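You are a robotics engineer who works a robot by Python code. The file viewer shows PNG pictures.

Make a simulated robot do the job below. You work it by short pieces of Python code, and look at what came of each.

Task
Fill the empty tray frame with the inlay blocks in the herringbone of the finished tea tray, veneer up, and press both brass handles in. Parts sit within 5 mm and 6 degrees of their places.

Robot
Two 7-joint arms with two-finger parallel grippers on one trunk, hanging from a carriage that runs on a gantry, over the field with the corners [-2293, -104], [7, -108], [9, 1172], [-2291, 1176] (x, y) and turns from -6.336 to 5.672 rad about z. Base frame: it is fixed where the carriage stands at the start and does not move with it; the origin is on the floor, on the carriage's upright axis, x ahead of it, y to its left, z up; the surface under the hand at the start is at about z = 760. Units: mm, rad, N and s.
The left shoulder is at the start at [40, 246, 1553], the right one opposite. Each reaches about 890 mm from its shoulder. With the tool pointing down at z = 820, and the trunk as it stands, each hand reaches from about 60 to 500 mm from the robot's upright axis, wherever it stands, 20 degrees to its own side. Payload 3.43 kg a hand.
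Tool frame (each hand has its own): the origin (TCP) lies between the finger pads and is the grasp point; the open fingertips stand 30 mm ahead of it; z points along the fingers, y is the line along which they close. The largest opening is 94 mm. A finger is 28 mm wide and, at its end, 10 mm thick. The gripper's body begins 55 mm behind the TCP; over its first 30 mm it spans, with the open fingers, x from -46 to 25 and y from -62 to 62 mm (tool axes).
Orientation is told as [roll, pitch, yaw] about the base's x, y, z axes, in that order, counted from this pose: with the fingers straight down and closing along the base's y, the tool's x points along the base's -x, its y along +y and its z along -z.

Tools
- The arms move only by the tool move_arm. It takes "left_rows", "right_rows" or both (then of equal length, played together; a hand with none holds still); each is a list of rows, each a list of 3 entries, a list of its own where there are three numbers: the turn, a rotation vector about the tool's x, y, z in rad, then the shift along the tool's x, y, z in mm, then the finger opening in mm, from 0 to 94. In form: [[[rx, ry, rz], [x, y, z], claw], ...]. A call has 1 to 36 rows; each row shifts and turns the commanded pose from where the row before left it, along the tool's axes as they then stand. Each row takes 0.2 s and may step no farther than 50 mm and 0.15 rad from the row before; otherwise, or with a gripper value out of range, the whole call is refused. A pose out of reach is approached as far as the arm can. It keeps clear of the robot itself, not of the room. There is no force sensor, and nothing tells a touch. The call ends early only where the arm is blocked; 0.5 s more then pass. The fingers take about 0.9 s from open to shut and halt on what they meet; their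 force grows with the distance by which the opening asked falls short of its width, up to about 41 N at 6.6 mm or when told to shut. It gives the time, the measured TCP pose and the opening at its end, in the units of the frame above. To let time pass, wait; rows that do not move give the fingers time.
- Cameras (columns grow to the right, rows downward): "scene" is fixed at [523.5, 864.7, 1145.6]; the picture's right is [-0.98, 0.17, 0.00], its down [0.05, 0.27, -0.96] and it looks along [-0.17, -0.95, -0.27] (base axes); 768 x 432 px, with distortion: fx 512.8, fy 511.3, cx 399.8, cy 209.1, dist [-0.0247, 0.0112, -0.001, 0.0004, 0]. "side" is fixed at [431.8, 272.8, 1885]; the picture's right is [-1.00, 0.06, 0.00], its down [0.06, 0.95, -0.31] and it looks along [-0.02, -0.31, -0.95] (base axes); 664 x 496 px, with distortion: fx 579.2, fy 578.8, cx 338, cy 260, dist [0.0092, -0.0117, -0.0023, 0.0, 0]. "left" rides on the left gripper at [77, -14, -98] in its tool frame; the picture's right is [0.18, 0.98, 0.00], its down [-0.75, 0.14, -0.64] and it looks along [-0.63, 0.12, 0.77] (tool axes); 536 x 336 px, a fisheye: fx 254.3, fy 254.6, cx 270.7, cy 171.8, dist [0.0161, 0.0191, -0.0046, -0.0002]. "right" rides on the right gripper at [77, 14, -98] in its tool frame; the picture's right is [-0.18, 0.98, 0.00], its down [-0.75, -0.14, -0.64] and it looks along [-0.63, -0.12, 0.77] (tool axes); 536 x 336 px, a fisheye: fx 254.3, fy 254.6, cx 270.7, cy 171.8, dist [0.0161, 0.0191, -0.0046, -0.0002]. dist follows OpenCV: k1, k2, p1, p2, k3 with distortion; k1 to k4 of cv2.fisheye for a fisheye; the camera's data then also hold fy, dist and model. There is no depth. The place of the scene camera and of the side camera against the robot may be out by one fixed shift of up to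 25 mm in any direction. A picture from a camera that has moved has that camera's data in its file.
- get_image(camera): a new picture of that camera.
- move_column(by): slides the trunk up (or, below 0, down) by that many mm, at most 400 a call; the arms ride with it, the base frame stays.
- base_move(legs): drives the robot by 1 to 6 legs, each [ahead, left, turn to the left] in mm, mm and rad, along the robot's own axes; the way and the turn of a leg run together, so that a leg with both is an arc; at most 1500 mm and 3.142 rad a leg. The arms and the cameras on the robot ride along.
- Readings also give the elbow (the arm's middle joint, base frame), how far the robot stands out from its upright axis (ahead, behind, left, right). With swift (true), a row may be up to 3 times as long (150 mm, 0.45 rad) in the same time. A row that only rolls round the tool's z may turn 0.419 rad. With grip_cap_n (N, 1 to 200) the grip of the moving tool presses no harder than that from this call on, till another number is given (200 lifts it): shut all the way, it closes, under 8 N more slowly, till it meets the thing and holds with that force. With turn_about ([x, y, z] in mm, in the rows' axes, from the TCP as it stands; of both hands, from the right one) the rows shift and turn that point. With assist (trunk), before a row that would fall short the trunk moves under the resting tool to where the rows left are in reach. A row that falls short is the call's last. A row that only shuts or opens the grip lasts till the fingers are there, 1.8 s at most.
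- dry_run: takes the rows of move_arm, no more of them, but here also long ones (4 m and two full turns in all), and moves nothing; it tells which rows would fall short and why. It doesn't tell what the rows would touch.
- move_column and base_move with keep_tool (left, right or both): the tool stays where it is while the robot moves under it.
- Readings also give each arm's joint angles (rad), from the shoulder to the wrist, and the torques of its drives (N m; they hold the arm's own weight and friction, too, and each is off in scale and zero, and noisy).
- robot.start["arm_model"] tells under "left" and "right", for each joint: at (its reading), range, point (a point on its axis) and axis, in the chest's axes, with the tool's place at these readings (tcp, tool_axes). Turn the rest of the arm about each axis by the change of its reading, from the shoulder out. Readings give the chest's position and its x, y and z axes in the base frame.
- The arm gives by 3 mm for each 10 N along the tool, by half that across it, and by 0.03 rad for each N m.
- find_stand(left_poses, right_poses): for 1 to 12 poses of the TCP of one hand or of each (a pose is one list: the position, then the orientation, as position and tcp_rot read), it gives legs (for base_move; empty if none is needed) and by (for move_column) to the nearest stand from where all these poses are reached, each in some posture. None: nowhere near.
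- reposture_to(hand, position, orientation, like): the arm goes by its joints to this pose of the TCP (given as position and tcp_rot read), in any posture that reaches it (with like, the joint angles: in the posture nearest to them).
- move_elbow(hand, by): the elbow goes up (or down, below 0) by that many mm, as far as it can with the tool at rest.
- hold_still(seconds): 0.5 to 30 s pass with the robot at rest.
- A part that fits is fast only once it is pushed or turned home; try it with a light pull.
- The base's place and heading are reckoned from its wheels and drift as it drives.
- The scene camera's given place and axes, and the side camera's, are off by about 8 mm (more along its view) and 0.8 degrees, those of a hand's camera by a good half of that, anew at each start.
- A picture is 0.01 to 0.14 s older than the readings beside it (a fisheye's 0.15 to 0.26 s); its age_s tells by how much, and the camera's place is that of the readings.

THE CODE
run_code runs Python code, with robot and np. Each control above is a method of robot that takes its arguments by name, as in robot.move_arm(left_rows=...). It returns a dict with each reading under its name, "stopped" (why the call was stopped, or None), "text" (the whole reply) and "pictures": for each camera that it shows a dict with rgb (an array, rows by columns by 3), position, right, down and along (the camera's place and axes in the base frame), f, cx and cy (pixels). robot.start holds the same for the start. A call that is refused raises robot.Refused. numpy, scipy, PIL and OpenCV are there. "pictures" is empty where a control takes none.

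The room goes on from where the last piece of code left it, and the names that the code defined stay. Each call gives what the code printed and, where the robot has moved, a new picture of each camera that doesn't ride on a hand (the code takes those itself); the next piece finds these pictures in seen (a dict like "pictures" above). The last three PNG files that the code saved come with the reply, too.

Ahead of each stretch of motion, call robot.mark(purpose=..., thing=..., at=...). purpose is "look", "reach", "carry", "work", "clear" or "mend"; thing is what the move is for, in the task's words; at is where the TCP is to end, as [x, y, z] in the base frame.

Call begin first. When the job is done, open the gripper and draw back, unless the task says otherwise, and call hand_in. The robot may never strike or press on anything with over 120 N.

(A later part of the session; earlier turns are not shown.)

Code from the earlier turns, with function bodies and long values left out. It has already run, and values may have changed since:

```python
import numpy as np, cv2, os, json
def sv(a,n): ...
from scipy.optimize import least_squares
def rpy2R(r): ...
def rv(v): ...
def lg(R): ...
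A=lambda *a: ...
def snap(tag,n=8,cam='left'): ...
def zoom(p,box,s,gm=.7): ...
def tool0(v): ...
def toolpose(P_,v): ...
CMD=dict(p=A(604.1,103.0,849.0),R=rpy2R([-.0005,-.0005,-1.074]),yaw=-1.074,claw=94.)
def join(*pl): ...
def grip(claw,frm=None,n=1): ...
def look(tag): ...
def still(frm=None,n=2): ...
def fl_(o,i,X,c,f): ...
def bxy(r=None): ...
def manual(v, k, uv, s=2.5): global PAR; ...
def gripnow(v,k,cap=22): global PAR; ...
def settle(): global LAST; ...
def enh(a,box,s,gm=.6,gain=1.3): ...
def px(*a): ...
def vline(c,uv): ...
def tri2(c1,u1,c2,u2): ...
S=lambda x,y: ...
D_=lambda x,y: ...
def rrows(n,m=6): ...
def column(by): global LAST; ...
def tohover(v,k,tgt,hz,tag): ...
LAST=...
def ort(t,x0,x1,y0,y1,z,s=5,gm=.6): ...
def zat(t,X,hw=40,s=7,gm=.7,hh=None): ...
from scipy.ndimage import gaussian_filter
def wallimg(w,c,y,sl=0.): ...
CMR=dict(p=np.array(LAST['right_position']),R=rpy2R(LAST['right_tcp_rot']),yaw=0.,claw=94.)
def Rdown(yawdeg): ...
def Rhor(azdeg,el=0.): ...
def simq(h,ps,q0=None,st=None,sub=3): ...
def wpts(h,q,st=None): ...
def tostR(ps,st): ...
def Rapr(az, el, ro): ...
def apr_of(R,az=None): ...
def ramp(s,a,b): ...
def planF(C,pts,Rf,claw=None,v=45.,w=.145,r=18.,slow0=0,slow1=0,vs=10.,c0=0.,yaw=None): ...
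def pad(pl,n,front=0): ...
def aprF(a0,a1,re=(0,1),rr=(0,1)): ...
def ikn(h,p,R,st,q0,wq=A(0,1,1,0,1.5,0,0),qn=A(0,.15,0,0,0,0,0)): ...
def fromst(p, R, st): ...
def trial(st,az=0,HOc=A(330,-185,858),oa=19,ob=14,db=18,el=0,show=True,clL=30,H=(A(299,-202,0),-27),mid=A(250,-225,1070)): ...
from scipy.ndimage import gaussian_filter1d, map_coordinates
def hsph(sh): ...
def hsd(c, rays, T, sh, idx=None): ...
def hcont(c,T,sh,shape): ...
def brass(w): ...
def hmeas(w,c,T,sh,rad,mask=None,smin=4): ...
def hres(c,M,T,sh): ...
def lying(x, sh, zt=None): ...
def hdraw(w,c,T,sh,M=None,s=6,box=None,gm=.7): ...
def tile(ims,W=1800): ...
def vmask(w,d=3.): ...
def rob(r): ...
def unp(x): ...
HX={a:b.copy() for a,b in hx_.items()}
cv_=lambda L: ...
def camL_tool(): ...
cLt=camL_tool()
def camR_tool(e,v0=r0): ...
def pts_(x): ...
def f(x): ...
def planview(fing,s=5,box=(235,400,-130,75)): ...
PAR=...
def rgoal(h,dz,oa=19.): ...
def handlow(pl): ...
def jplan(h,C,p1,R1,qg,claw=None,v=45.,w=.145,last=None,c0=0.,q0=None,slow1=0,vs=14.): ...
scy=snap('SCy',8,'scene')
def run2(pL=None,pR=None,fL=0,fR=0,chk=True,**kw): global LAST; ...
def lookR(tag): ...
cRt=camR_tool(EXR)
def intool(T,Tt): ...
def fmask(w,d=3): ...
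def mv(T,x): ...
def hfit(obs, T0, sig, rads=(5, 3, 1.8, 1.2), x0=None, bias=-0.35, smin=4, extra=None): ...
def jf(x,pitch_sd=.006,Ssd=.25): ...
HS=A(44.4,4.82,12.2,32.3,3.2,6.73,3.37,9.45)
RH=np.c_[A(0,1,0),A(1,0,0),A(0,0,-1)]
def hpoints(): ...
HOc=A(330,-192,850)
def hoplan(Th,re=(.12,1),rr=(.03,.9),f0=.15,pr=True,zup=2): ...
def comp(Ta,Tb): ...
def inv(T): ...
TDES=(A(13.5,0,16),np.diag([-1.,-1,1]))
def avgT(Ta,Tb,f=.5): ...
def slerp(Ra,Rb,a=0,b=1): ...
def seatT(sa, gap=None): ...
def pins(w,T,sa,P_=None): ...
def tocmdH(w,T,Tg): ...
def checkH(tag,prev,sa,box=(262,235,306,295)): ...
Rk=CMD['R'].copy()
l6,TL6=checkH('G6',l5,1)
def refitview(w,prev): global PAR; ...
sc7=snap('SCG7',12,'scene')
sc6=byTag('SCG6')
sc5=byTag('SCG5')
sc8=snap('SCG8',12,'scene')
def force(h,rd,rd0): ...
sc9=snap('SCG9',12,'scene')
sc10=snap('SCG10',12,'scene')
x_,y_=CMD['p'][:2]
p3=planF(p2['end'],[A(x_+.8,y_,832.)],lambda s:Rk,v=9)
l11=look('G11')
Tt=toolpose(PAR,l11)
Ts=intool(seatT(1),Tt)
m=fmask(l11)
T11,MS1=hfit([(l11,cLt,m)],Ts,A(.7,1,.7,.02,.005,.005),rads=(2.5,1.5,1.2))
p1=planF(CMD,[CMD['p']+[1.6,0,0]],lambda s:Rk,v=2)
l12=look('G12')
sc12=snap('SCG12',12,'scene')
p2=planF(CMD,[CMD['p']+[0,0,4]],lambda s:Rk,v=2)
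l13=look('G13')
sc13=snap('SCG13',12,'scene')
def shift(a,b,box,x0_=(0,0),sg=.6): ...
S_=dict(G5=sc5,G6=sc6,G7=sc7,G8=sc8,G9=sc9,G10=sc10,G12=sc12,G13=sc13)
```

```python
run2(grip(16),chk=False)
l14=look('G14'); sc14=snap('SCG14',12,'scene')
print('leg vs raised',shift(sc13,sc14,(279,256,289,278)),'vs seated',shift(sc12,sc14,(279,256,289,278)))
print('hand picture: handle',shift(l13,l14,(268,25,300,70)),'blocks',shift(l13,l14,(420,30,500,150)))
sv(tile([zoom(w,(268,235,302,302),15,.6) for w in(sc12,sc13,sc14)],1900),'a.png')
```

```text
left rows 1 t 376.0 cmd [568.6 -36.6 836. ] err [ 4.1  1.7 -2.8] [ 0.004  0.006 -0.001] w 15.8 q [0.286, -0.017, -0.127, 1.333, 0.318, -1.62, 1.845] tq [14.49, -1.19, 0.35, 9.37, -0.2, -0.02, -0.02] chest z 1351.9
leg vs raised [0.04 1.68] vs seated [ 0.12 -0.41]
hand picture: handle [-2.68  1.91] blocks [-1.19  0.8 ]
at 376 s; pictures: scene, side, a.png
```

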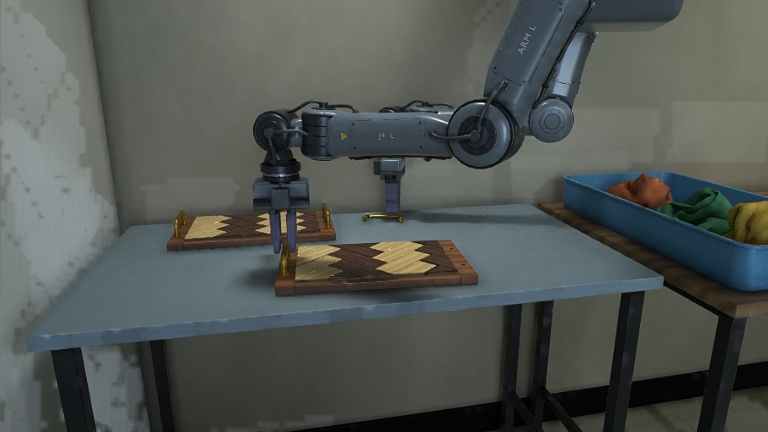

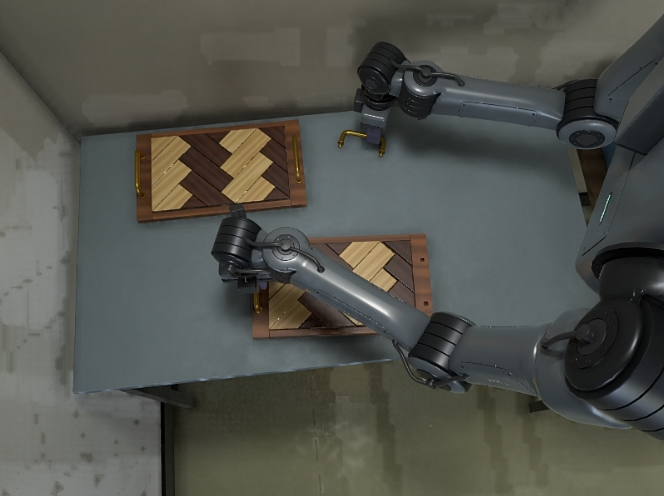

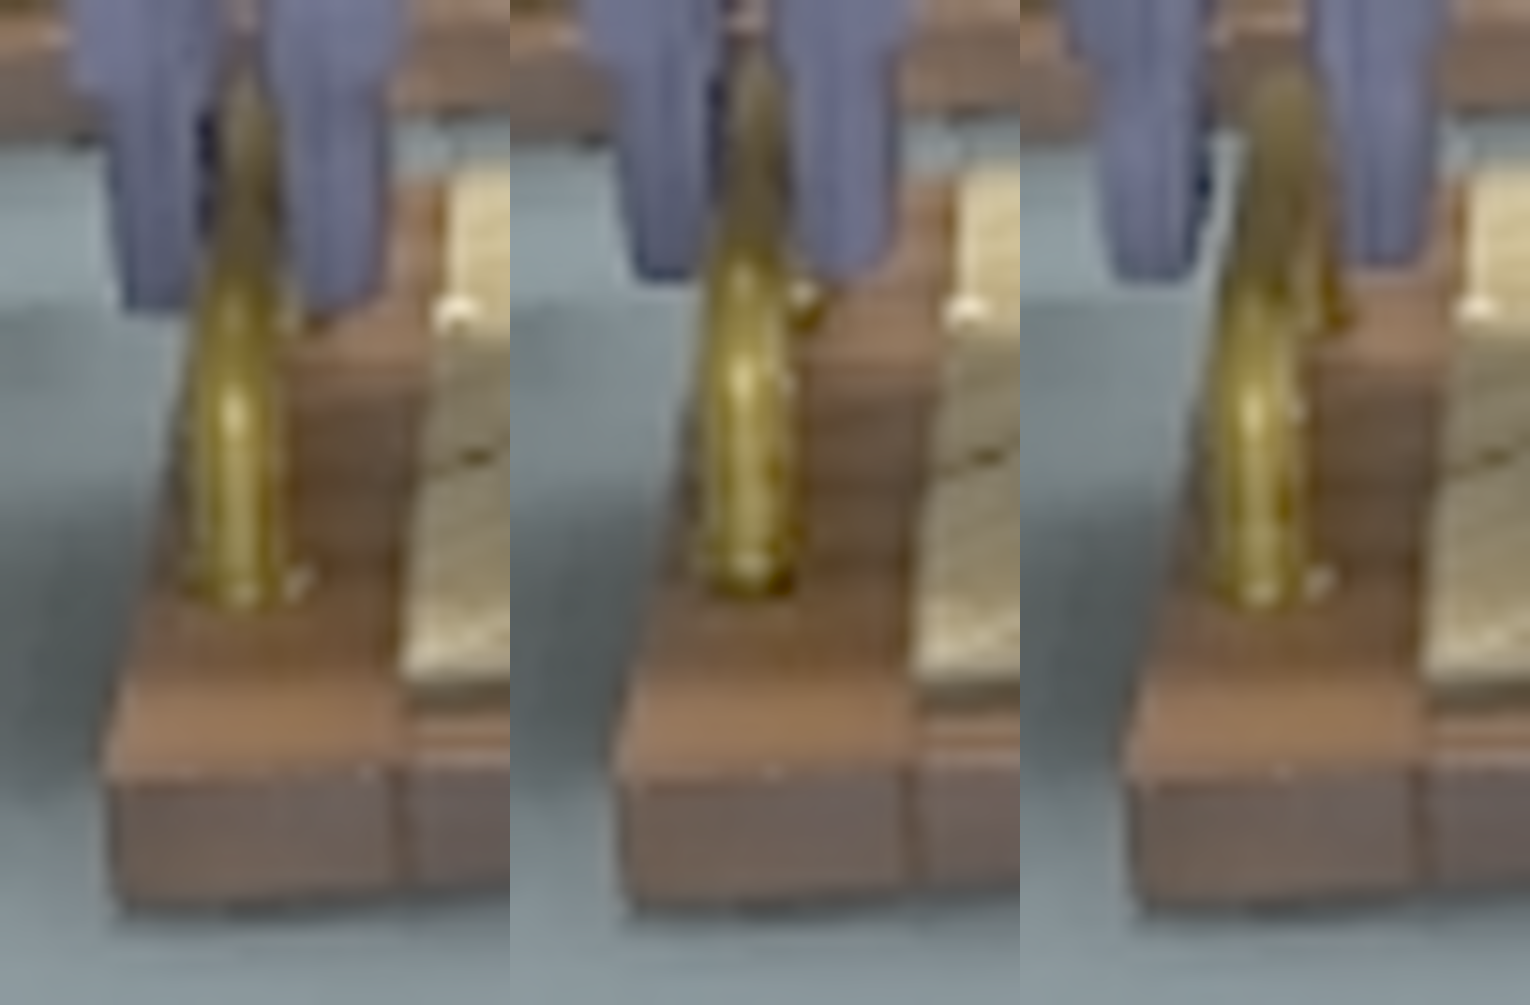

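```python
refitview(l14,l6); Ts=intool(seatT(1),toolpose(PAR,l14)); m=fmask(l14); m[125:]=False
T14,MS1=hfit([(l14,cLt,m)],Ts,A(.7,1,.7,.02,.005,.005),rads=(2.5,1.5,1.2)); print('bar in tool',T14[0].round(2))
x_=CMD['p'][0]-(T14[0][1]+.3); y_=CMD['p'][1]; print(x_)
p1=planF(CMD,[A(x_,y_,852.)],lambda s:Rk,v=9); run2(join(p1,grip(0,p1['end'])),grip_cap_n=200)
sc15=snap('SCG15',16,'scene'); l15=look('G15')
p2=planF(CMD,[A(x_,y_,845.),A(x_-1.6,y_+.8,821.5)],lambda s:Rk,v=4,r=2); run2(join(p2,still(p2['end'],2)))
sc16=snap('SCG16',16,'scene'); l16=look('G16'); print(force('left',l16['rd'],l15['rd']))
print('leg',shift(sc15,sc16,(279,258,289,278)),'frame',shift(sc15,sc16,(272,281,300,298)))
sv(tile([zoom(w,(268,235,302,302),15,.6) for w in(sc15,sc16)],1900),'a.png')
```

```text
G14 [-0.2085 -0.2848 -1.1859  0.      0.0025  0.001 ]
   out [(0, 24, 's', -0.26), (1, 15, 'F', 0.22), (2, 33, 's', 0.08), (3, 14, 's', 0.02)]
   pL8 [(0, 10, 's', -0.96), (1, 21, 'F', -0.17)]
   pL7 [(3, 7, 'F', 0.85)]
   pD9 [(2, 5, 's', 0.04)]
   pD8 [(3, 9, 's', -0.55)]
   pD6 [(3, 17, 's', 0.14)]
   pD5 [(2, 10, 's', 0.37)]
   pL3 [(3, 1, 's', -1.09)]
   pL2 [(0, 6, 's', -0.01), (3, 21, 's', -1.95)]
fit [-0.671 -0.366  0.82  -0.004 -0.002 -0.001] sd [0.18  0.14  0.527 0.004 0.005 0.004] [(166, 0.16)]
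bar in tool [-3.27 -0.64 22.61]
568.9410620189905
left rows 3 t 377.3 cmd [568.9 -36.6 852. ] err [ 3.2  2.2 -3.6] [ 0.004  0.006 -0.001] w 0.1 q [0.288, -0.005, -0.14, 1.379, 0.326, -1.667, 1.845] tq [14.42, -0.67, -0.01, 9.1, -0.04, -0.05, -0.01] chest z 1351.9
t: 379.7
left_position: [571.9, -36.1, 844.3]
left_tcp_rot: [0.007, -0.002, 1.539]
left_gripper_width: 0.1
left_joint angles: [0.297, -0.012, -0.136, 1.354, 0.337, -1.662, 1.834]
left_joint torques: [13.81, -0.87, 0.95, 8.69, -0.08, 0.11, 0.02]
left_elbow: [268.0, 152.4, 1036.9]
right_position: [319.6, -355.0, 814.0]
right_tcp_rot: [-0.001, -0.002, -0.308]
right_gripper_width: 27.3
right_joint angles: [0.087, -0.002, -0.223, 1.538, 0.332, -1.623, -0.298]
right_joint torques: [10.71, -2.03, 0.11, 8.59, 0.06, 0.39, -0.26]
right_elbow: [-18.9, -233.7, 1017.3]
left joints allow a turn about the tool's z of: [6.283, -2.094]
trunk travel left (down, up): [-505.0, 276.0]
robot x, y, heading: [8.7, 26.4, -0.489]
stands out: [599.0, 94.0, 304.0, 303.0]
chest position: [9.1, 25.9, 1352.1]
chest axes: [[0.8793, -0.4762, 0.0001], [0.4762, 0.8793, 0.0002], [-0.0002, -0.0001, 1.0]]
stopped in row 10 (left hand): the arm was blocked; the commanded pose is now the measured one
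Traceback (most recent call last):
  File "code228", line 6, in <module>
    p2=planF(CMD,[A(x_,y_,845.),A(x_-1.6,y_+.8,821.5)],lambda s:Rk,v=4,r=2); run2(join(p2,still(p2['end'],2)))
                                                                             ~~~~^^^^^^^^^^^^^^^^^^^^^^^^^^^^^
  File "code199", line 14, in run2
    if LAST['stopped'] or 'short' in LAST['text']: print(LAST['text']); raise RuntimeError('stopped')
                                                                        ^^^^^^^^^^^^^^^^^^^^^^^^^^^^^
RuntimeError: stopped
at 380 s; pictures: scene, side
```

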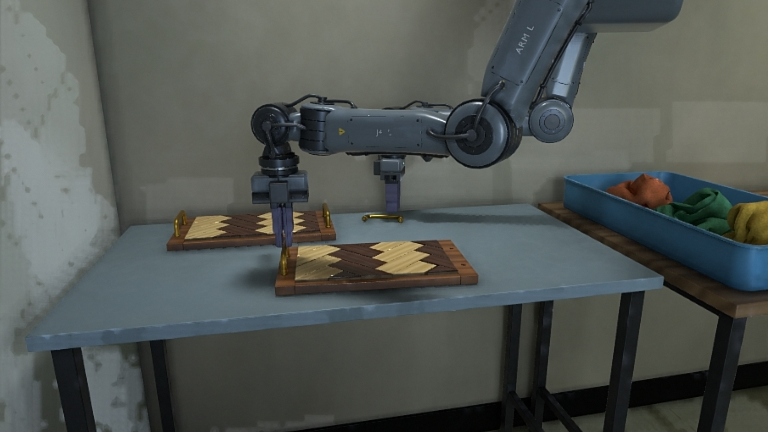

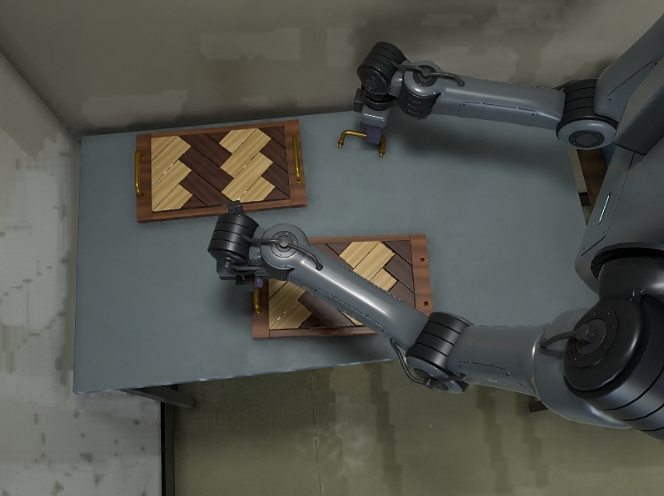

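```python
CMD.update(p=np.array(LAST['left_position']),R=rpy2R(LAST['left_tcp_rot']),yaw=1.539,claw=0)
sc16=snap('SCG16',16,'scene'); l16=look('G16'); refitview(l16,l6); print(toolpose(PAR,l16)[0].round(2))
print('leg',shift(sc15,sc16,(279,258,289,278)),'frame',shift(sc15,sc16,(272,281,300,298)),'vs G10',shift(sc10,sc16,(279,258,289,278)),shift(sc10,sc15,(279,258,289,278)))
r10=lookR('R10'); T0_=intool(lying(HX['H2'],HS),r10['T0']); Th,MS=hfit([(r10,cRt,fmask(r10))],T0_,A(4,4,4,.01,.004,.03)); print(Th[0].round(2),Th[1].round(3))
sv(tile([zoom(w,(268,235,302,302),15,.6) for w in(sc15,sc16)]+[hdraw(r10,cRt,Th,HS,MS[0],s=6)],1900),'a.png')
```

```text
G16 [ 1.6622  1.5673  1.3883 -0.0101  0.0052 -0.0003]
   out [(0, 29, 's', -0.06), (2, 44, 's', 0.16), (3, 16, 's', 0.27)]
   pL8 [(0, 7, 's', -1.07), (1, 18, 'F', -0.1)]
   pL7 [(3, 11, 'F', 1.13)]
   pD9 [(2, 9, 's', -0.05)]
   pD8 [(0, 7, 's', -0.09), (3, 7, 's', 0.4)]
   pD7 [(3, 9, 's', -0.41)]
   pD6 [(3, 16, 's', 0.09)]
   pD5 [(2, 11, 's', 0.34)]
   pL4 [(0, 4, 's', -0.17)]
   pL3 [(3, 21, 's', -0.69)]
[574.21 -35.94 845.89]
leg [-0.04 -0.13] frame [0.01 0.01] vs G10 [ 0.28 -0.39] [ 0.34 -0.44]
fit [ 1.079 -1.327 -0.912  0.007  0.002 -0.002] sd [0.142 0.045 0.319 0.008 0.003 0.002] [(375, 0.13)]
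[-20.5   -0.38  47.24] [[-1.     0.003 -0.001]
 [-0.001  0.057  0.998]
 [ 0.003  0.998 -0.057]]
at 380 s; pictures: a.png
```

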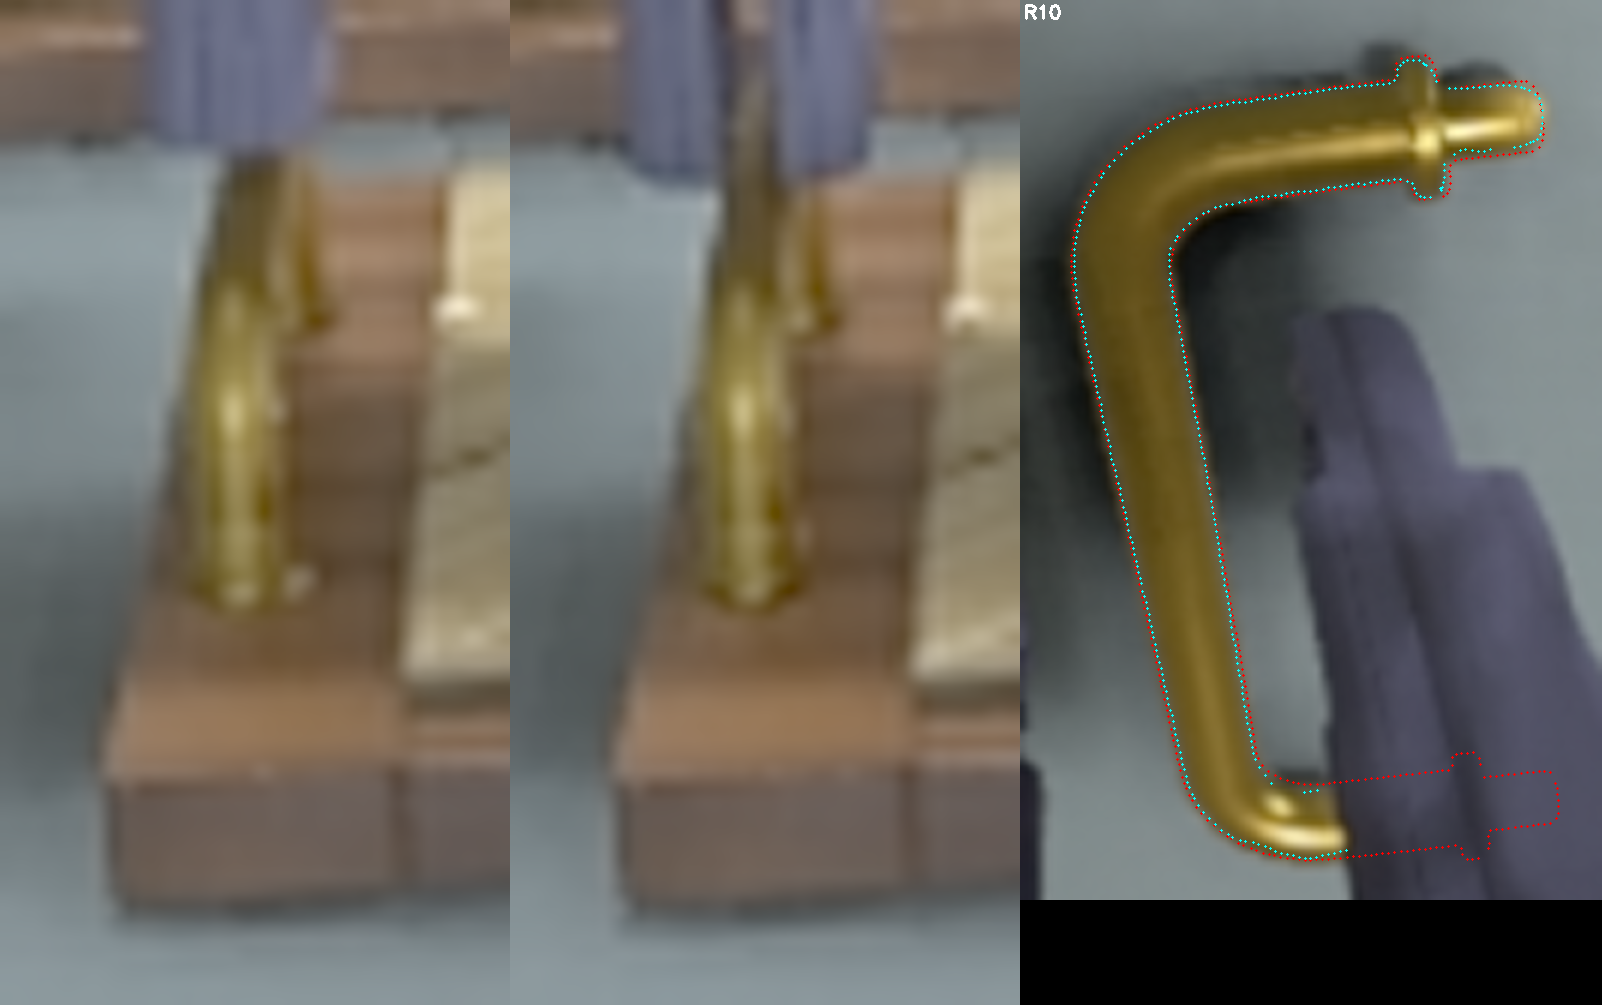

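```python
Rk=CMR['R'].copy(); d=A(Th[0][0]+20,Th[0][1]+.3,Th[0][2]-24.4); pg=CMR['p']+Rk@d; print(d,pg)
pR=planF(CMR,[np.r_[pg[:2],pg[2]+12],pg],lambda s:Rk,claw=24,v=10,r=5,slow1=3,vs=3.5); pR=join(pR,still(pR['end'],3))
RL=CMD['R'].copy(); pL=planF(CMD,[CMD['p']+[0,0,22],CMD['p']+[-25,-5,42]],slerp(RL,Rdown(89),.3,1),claw=26,c0=.3,v=12,r=12,slow0=3,vs=5,yaw=np.radians(89))
robot.mark(purpose='reach',thing='second brass handle',at=[float(x) for x in pg])
run2(pL,pR)
r11=lookR('R11'); Th2,MS=hfit([(r11,cRt,fmask(r11))],(Th[0]-d,Th[1]),A(3,3,3,.01,.004,.02),rads=(4,2.5,1.5,1.2)); print(Th2[0].round(2),Th2[1].round(3))
sv(hdraw(r11,cRt,Th2,HS,MS[0],s=5,box=(200,20,400,230)),'a.png')
```

```text
[-0.50494255 -0.07571527 22.84200313] [ 322.53136187 -353.47135082  792.45900166]
left rows 8 t 382.0 cmd [546.9 -41.1 886.3] err [ 0.1  0.5 -1.5] [-0.     0.     0.001] w 25.8 q [0.251, 0.028, -0.225, 1.536, 0.38, -1.791, 1.892] tq [14.59, -1.46, 1.44, 8.64, -0.07, 0.07, 0.15] chest z 1352.0
right rows 8 t 382.0 cmd [ 322.5 -353.5  792.5] err [-2.6 -1.3 -0.5] [ 0.    -0.002  0.001] w 24.0 q [0.093, -0.024, -0.199, 1.463, 0.319, -1.555, -0.307] tq [11.16, -1.68, -0.76, 8.46, 0.09, 0.25, -0.29] chest z 1352.0
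fit [ 0.388 -0.564  1.31   0.004 -0.001  0.001] sd [0.127 0.039 0.239 0.006 0.003 0.001] [(410, 0.12)]
[-19.61  -0.86  25.71] [[-1.     0.002 -0.002]
 [-0.002  0.052  0.999]
 [ 0.002  0.999 -0.052]]
at 382 s; pictures: scene, side, a.png
```

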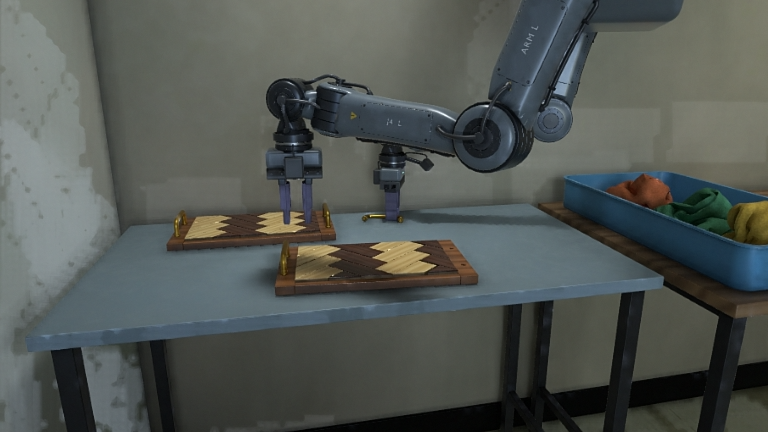

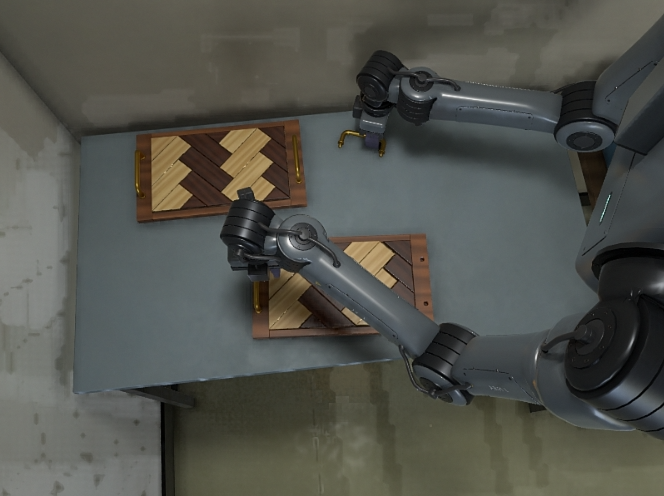

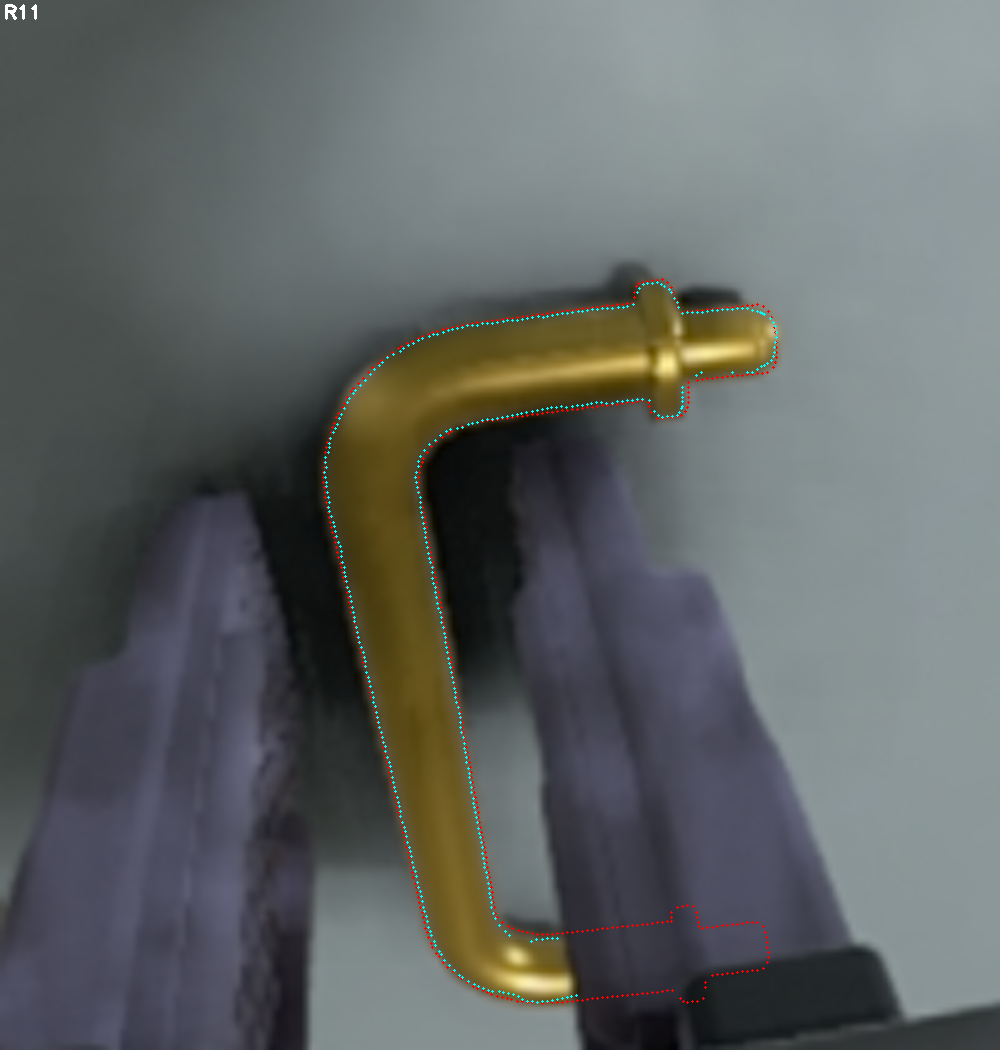

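```python
pl=planF(CMR,[CMR['p']+CMR['R']@A(0,-.5,1.9)],lambda s:Rk,v=4)
run2(pR=join(pl,grip(0,pl['end'])),grip_cap_n=30)
r12=lookR('R12'); Th3,MS=hfit([(r12,cRt,fmask(r12))],(Th2[0]+[0,.6,-1.2],Th2[1]),A(2,2,2,.015,.004,.01),rads=(3,2,1.5,1.2)); print(Th3[0].round(2),Th3[1].round(3))
sv(hdraw(r12,cRt,Th3,HS,MS[0],s=4,box=(200,20,400,230)),'a.png')
def hoplan2(Th,re=(0,.9),rr=(.1,1),yb=.6):
    Rt=RH@Th[1].T; pt=HOc-Rt@Th[0]; a1=apr_of(Rt); a0=apr_of(CMR['R'],-8); F=aprF(a0,a1,re,rr); p0=CMR['p'].copy(); e0=lg(F(0).T@CMR['R']); sm=lambda x:1-(1-x)**2
    ps=[(p0+[0,0,z],CMR['R']) for z in np.linspace(0,14,8)[:-1]]; lim=[7.]*7; p0=p0+[0,0,14]
    for s_ in np.linspace(0,1,81):
        f=s_*(1-yb)+yb*sm(s_); ps.append((np.r_[p0[:2]+(pt[:2]-p0[:2])*f,p0[2]+(pt[2]-p0[2])*sm(ramp(s_,0,.5))],F(s_)@rv(e0*(1-s_)))); lim.append(22.)
    N=len(ps)-1; d=np.array([max(np.linalg.norm(b[0]-a[0])/l,np.linalg.norm(lg(a[1].T@b[1]))/.143) for a,b,l in zip(ps[:-1],ps[1:],lim)]); tau=np.r_[0,np.cumsum(d)]; n=int(np.ceil(tau[-1]+1)); wts=np.ones(n); wts[0]=wts[-1]=.5; out=[]
    for x in np.interp(np.r_[0,np.cumsum(wts)]/wts.sum()*tau[-1],tau,np.arange(N+1)):
        i=min(int(x),N-1); f=x-i; out.append((ps[i][0]+(ps[i+1][0]-ps[i][0])*f,ps[i][1]@rv(lg(ps[i][1].T@ps[i+1][1])*f)))
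    pR=dict(ps=out,cl=[CMR['claw']]*len(out),end=dict(CMR,p=out[-1][0],R=out[-1][1]))
    X=np.array([p+(Th[0]+hpoints()@Th[1].T)@R.T for p,R in out]); Q=simq('right',out,sub=1); E=np.array([wpts('right',q[:7])[2][3:6] for q in Q])
    print(re,rr,len(out),handlow(dict(ps=out[5:])),'handle z',X[5:,:,2].min().round(),'y max',X[...,1].max().round(),'elbow,J5,wrist y',E[...,1].min(0).round(),Q[-1].round(2),'J2 min',Q[:,1].min().round(2)); return pR
for re_,rr_ in [((0,.9),(.1,1)),((0,1),(0,1)),((0,.8),(.2,1))]: hoplan2(Th3,re_,rr_)
```

```text
right rows 2 t 382.9 cmd [ 322.4 -353.9  790.6] err [-1.5 -1.9 -1.8] [-0.001  0.     0.   ] w 9.0 q [0.093, -0.024, -0.199, 1.457, 0.319, -1.552, -0.305] tq [10.34, -3.45, -0.33, 7.59, -0.02, 0.39, -0.38] chest z 1352.0
fit [ 0.109 -0.082 -0.813  0.001 -0.003  0.003] sd [0.127 0.058 0.342 0.007 0.003 0.002] [(252, 0.13)]
[-19.5   -0.35  23.7 ] [[-1.    -0.001 -0.005]
 [-0.005  0.051  0.999]
 [-0.001  0.999 -0.051]]
(0, 0.9) (0.1, 1) 22 min y -386 min z 781 handle z 796.0 y max -147.0 elbow,J5,wrist y [-229. -309. -354.] [-0.43  0.1  -0.29  1.53 -0.21  0.52 -1.71  0.11] J2 min -0.21
(0, 1) (0, 1) 22 min y -388 min z 784 handle z 796.0 y max -147.0 elbow,J5,wrist y [-229. -309. -354.] [-0.42  0.16 -0.38  1.54 -0.09  0.53 -1.63  0.01] J2 min -0.13
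(0, 0.8) (0.2, 1) 23 min y -388 min z 779 handle z 798.0 y max -147.0 elbow,J5,wrist y [-229. -309. -354.] [-0.45  0.02 -0.18  1.52 -0.37  0.5  -1.8   0.11] J2 min -0.33
at 383 s; pictures: scene, side, a.png
```

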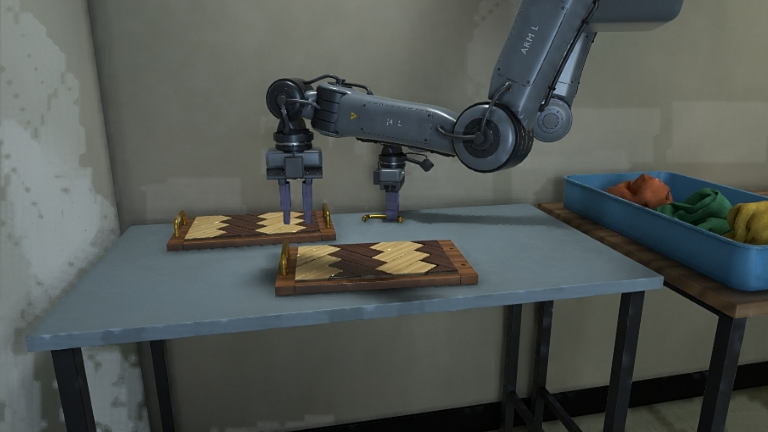

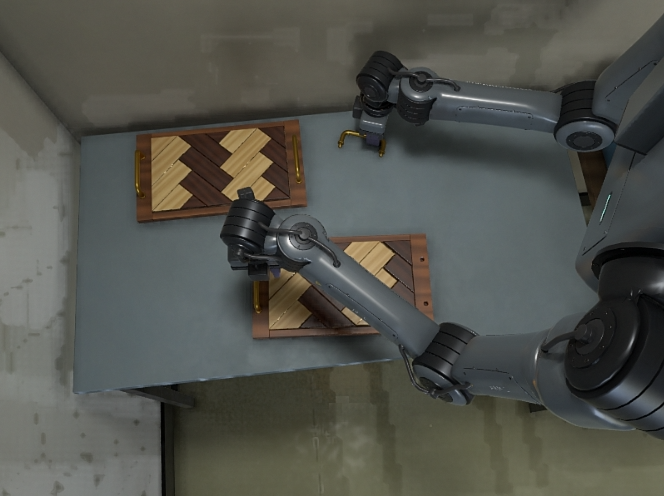

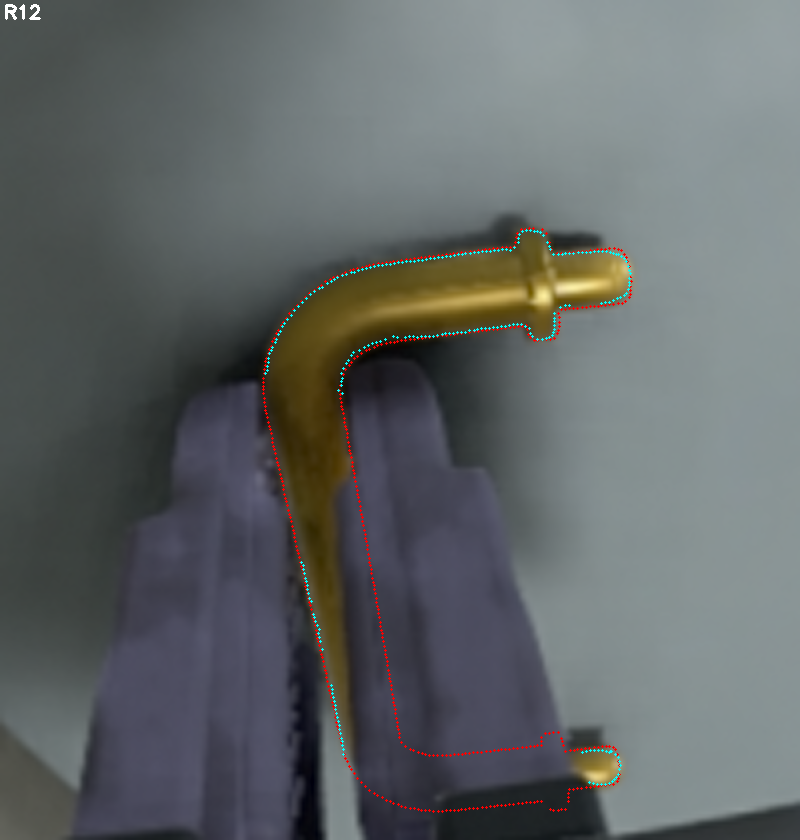

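```python
pR=hoplan2(Th3,(0,1),(0,1)); eL=np.array(LAST['left_position'])-CMD['p']; eR=np.array(LAST['right_position'])-CMR['p']
pLh=HOc+A(.5,28,43.5)-eL+eR*[.7,.7,.3]
pL=planF(CMD,[A(350,-95,893),pLh],slerp(CMD['R'],Rdown(90)@rv([.02,0,0])),claw=24,v=32,r=60,slow1=12,vs=10,yaw=np.radians(90)); pL=join(pL,still(pL['end'],2))
robot.mark(purpose='carry',thing='second brass handle',at=[float(x) for x in pR['end']['p']])
run2(pL,pR,fL=len(pR['ps'])+4-len(pL['ps']))
l1=look('J1'); r5=lookR('R15')
Th5,MS=hfit([(r5,cRt,fmask(r5))],Th3,A(2,2,2,.03,.01,.01),rads=(2.5,1.5,1.2)); print(Th5[0].round(2),Th5[1].round(3))
Tw=comp(r5['T0'],Th5); TL=intool(Tw,tool0(l1)); print(Tw[0].round(1),TL[0].round(1),TL[1].round(3))
m=fmask(l1); m[100:]=False
TL1,MS1=hfit([(l1,cLt,m)],TL,A(1.,2,1.5,.015,.006,.01),rads=(3,2,1.5,1.2)); print(TL1[0].round(2),TL1[1].round(3))
sv(np.vstack([hdraw(r5,cRt,Th5,HS,MS[0],s=3,box=(0,0,536,260)),hdraw(l1,cLt,TL1,HS,MS1[0],s=3,box=(0,0,536,260))]),'a.png')
```

```text
(0, 1) (0, 1) 22 min y -388 min z 784 handle z 796.0 y max -147.0 elbow,J5,wrist y [-229. -309. -354.] [-0.42  0.16 -0.38  1.54 -0.09  0.53 -1.63  0.01] J2 min -0.13
left rows 25 t 388.0 cmd [ 328.6 -164.6  893.9] err [0.3 0.7 0.4] [0.003 0.    0.003] w 23.9 q [0.182, 0.023, -0.869, 1.717, 0.504, -1.85, 2.44] tq [9.12, -6.53, 2.22, 9.62, -0.08, -0.03, 0.04] chest z 1352.0
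right rows 25 t 388.0 cmd [ 306.3 -211.5  848.5] err [-2.7  0.7 -1.4] [-0.004 -0.002  0.003] w 9.0 q [-0.407, 0.175, -0.403, 1.525, -0.07, 0.536, -1.62] tq [1.12, -1.38, -0.01, 8.27, -0.12, 1.41, -0.36] chest z 1352.0
fit [-0.514  0.04   0.939 -0.016 -0.009 -0.001] sd [0.146 0.062 0.341 0.008 0.004 0.002] [(298, 0.25)]
[-20.02  -0.31  24.64] [[-1.    -0.01  -0.003]
 [-0.004  0.067  0.998]
 [-0.01   0.998 -0.067]]
[ 328.1 -191.5  848.3] [26.3  2.1 45.6] [[-1.    -0.009  0.008]
 [ 0.009 -0.999  0.034]
 [ 0.008  0.034  0.999]]
fit [ 0.184 -0.402 -1.918 -0.002  0.001  0.011] sd [0.431 0.13  0.987 0.014 0.006 0.002] [(88, 0.12)]
[26.51  1.7  43.73] [[-1.     0.002  0.009]
 [-0.002 -0.999  0.036]
 [ 0.009  0.036  0.999]]
at 388 s; pictures: scene, side, a.png
```

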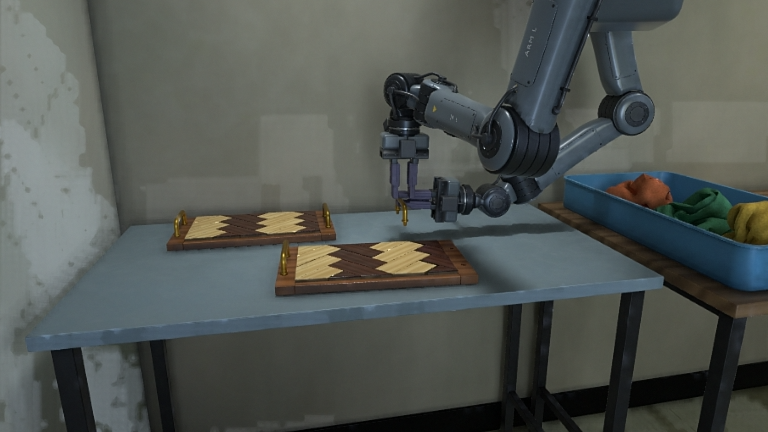

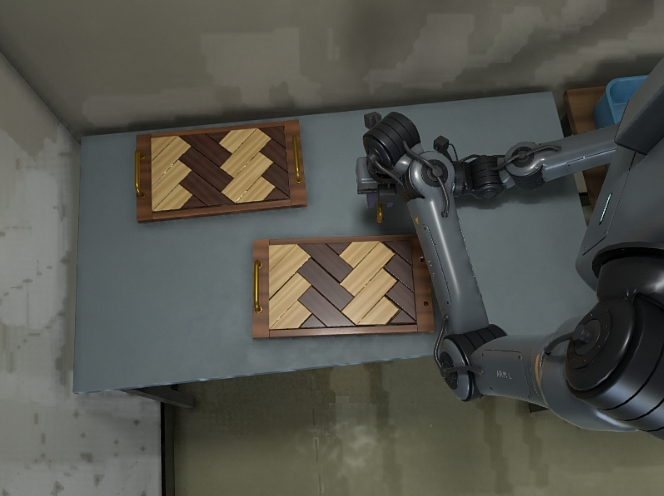

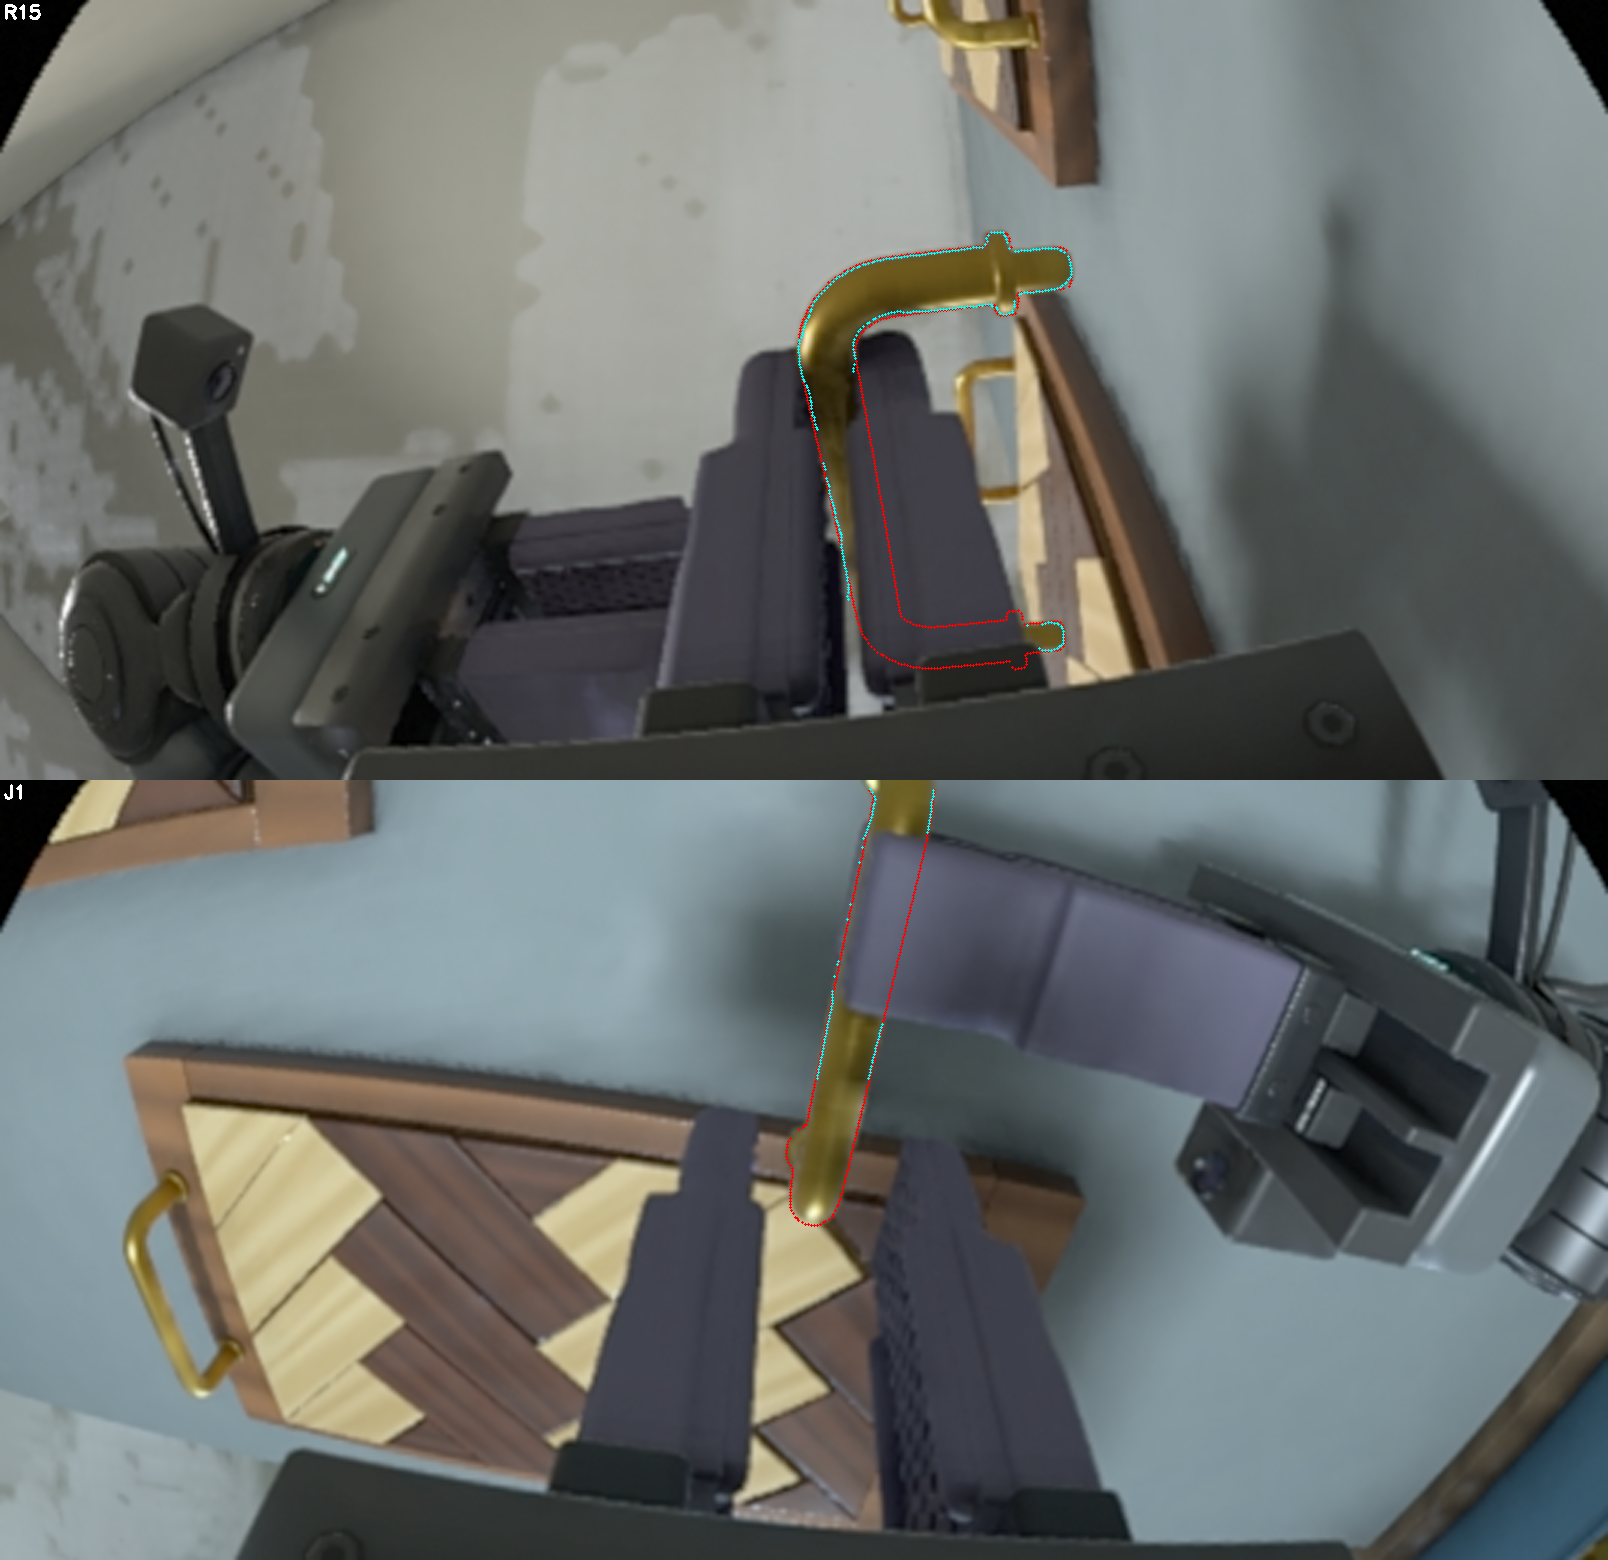

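```python
TD2=(A(14.2,-.3,16),TDES[1]); TLa=avgT(TL,TL1,.65); Tn=comp(comp((CMD['p'],CMD['R']),TLa),inv(TD2)); print((Tn[0]-CMD['p']).round(1),lg(CMD['R'].T@Tn[1]).round(3))
robot.mark(purpose='reach',thing='second brass handle',at=[float(x) for x in Tn[0]])
pl=planF(CMD,[Tn[0]+[0,3,13],Tn[0]],slerp(CMD['R'],Tn[1],0,.6),v=9,r=8,claw=20)
run2(join(pl,still(pl['end'],2)))
l2=look('J2'); m=fmask(l2); m[125:]=False
TL2,MS1=hfit([(l2,cLt,m)],TD2,A(1.5,2,1.5,.015,.006,.01),rads=(3,2,1.5,1.2)); print(TL2[0].round(2),TL2[1].round(3))
sv(hdraw(l2,cLt,TL2,HS,MS1[0],s=4,box=(210,0,390,200)),'a.png')
if abs(TL2[0][1]+.3)<1.3 and 11.5<TL2[0][0]<17:
    run2(grip(0),chk=False,grip_cap_n=200)
    assert 5<LAST['left_gripper_width']<10.5
    robot.mark(purpose='clear',thing='second brass handle',at=[float(x) for x in CMR['p']])
    run2(pR=grip(24,CMR),chk=False)
    l3=look('J3'); m=fmask(l3); m[125:]=False
    TL3,MS1=hfit([(l3,cLt,m)],(A(TL2[0][0],-.3,TL2[0][2]),TL2[1]),A(1.5,.5,1.,.015,.006,.005),rads=(3,2,1.5,1.2)); print(TL3[0].round(2),TL3[1].round(3))
    sv(hdraw(l3,cLt,TL3,HS,MS1[0],s=4,box=(210,0,390,200)),'b.png')
```

```text
[ -1.  -12.1 -28.5] [-0.036  0.008 -0.002]
left rows 7 t 389.5 cmd [ 327.5 -176.7  865.3] err [ 2.4  1.8 -1.9] [-0.    -0.009  0.003] w 20.0 q [0.15, -0.04, -0.815, 1.611, 0.504, -1.761, 2.388] tq [9.93, -7.61, 1.31, 9.46, -0.18, -0.02, 0.1] chest z 1352.0
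fit [ 0.637 -0.994 -1.542 -0.01   0.002  0.015] sd [0.177 0.1   0.787 0.004 0.006 0.003] [(170, 0.16)]
[14.84 -1.29 14.46] [[-1.     0.015  0.002]
 [-0.015 -1.     0.01 ]
 [ 0.002  0.01   1.   ]]
left rows 1 t 390.5 cmd [ 327.5 -176.7  865.3] err [ 2.4  1.9 -2. ] [-0.    -0.009  0.003] w 8.9 q [0.15, -0.04, -0.815, 1.611, 0.504, -1.761, 2.388] tq [9.89, -8.15, 1.02, 9.23, -0.14, -0.1, 0.1] chest z 1352.0
right rows 1 t 391.3 cmd [ 306.3 -211.5  848.5] err [-2.8  0.7 -1.4] [-0.004 -0.002  0.003] w 23.6 q [-0.407, 0.175, -0.403, 1.527, -0.07, 0.536, -1.62] tq [1.39, -1.21, -0.07, 7.76, -0.04, 1.3, -0.36] chest z 1352.0
fit [-0.084 -0.587 -0.032 -0.001  0.002 -0.002] sd [0.176 0.096 0.644 0.004 0.006 0.003] [(161, 0.14)]
[14.75 -0.89 14.43] [[-1.     0.013  0.003]
 [-0.013 -1.     0.011]
 [ 0.004  0.011  1.   ]]
at 391 s; pictures: scene, side, a.png, b.png
```

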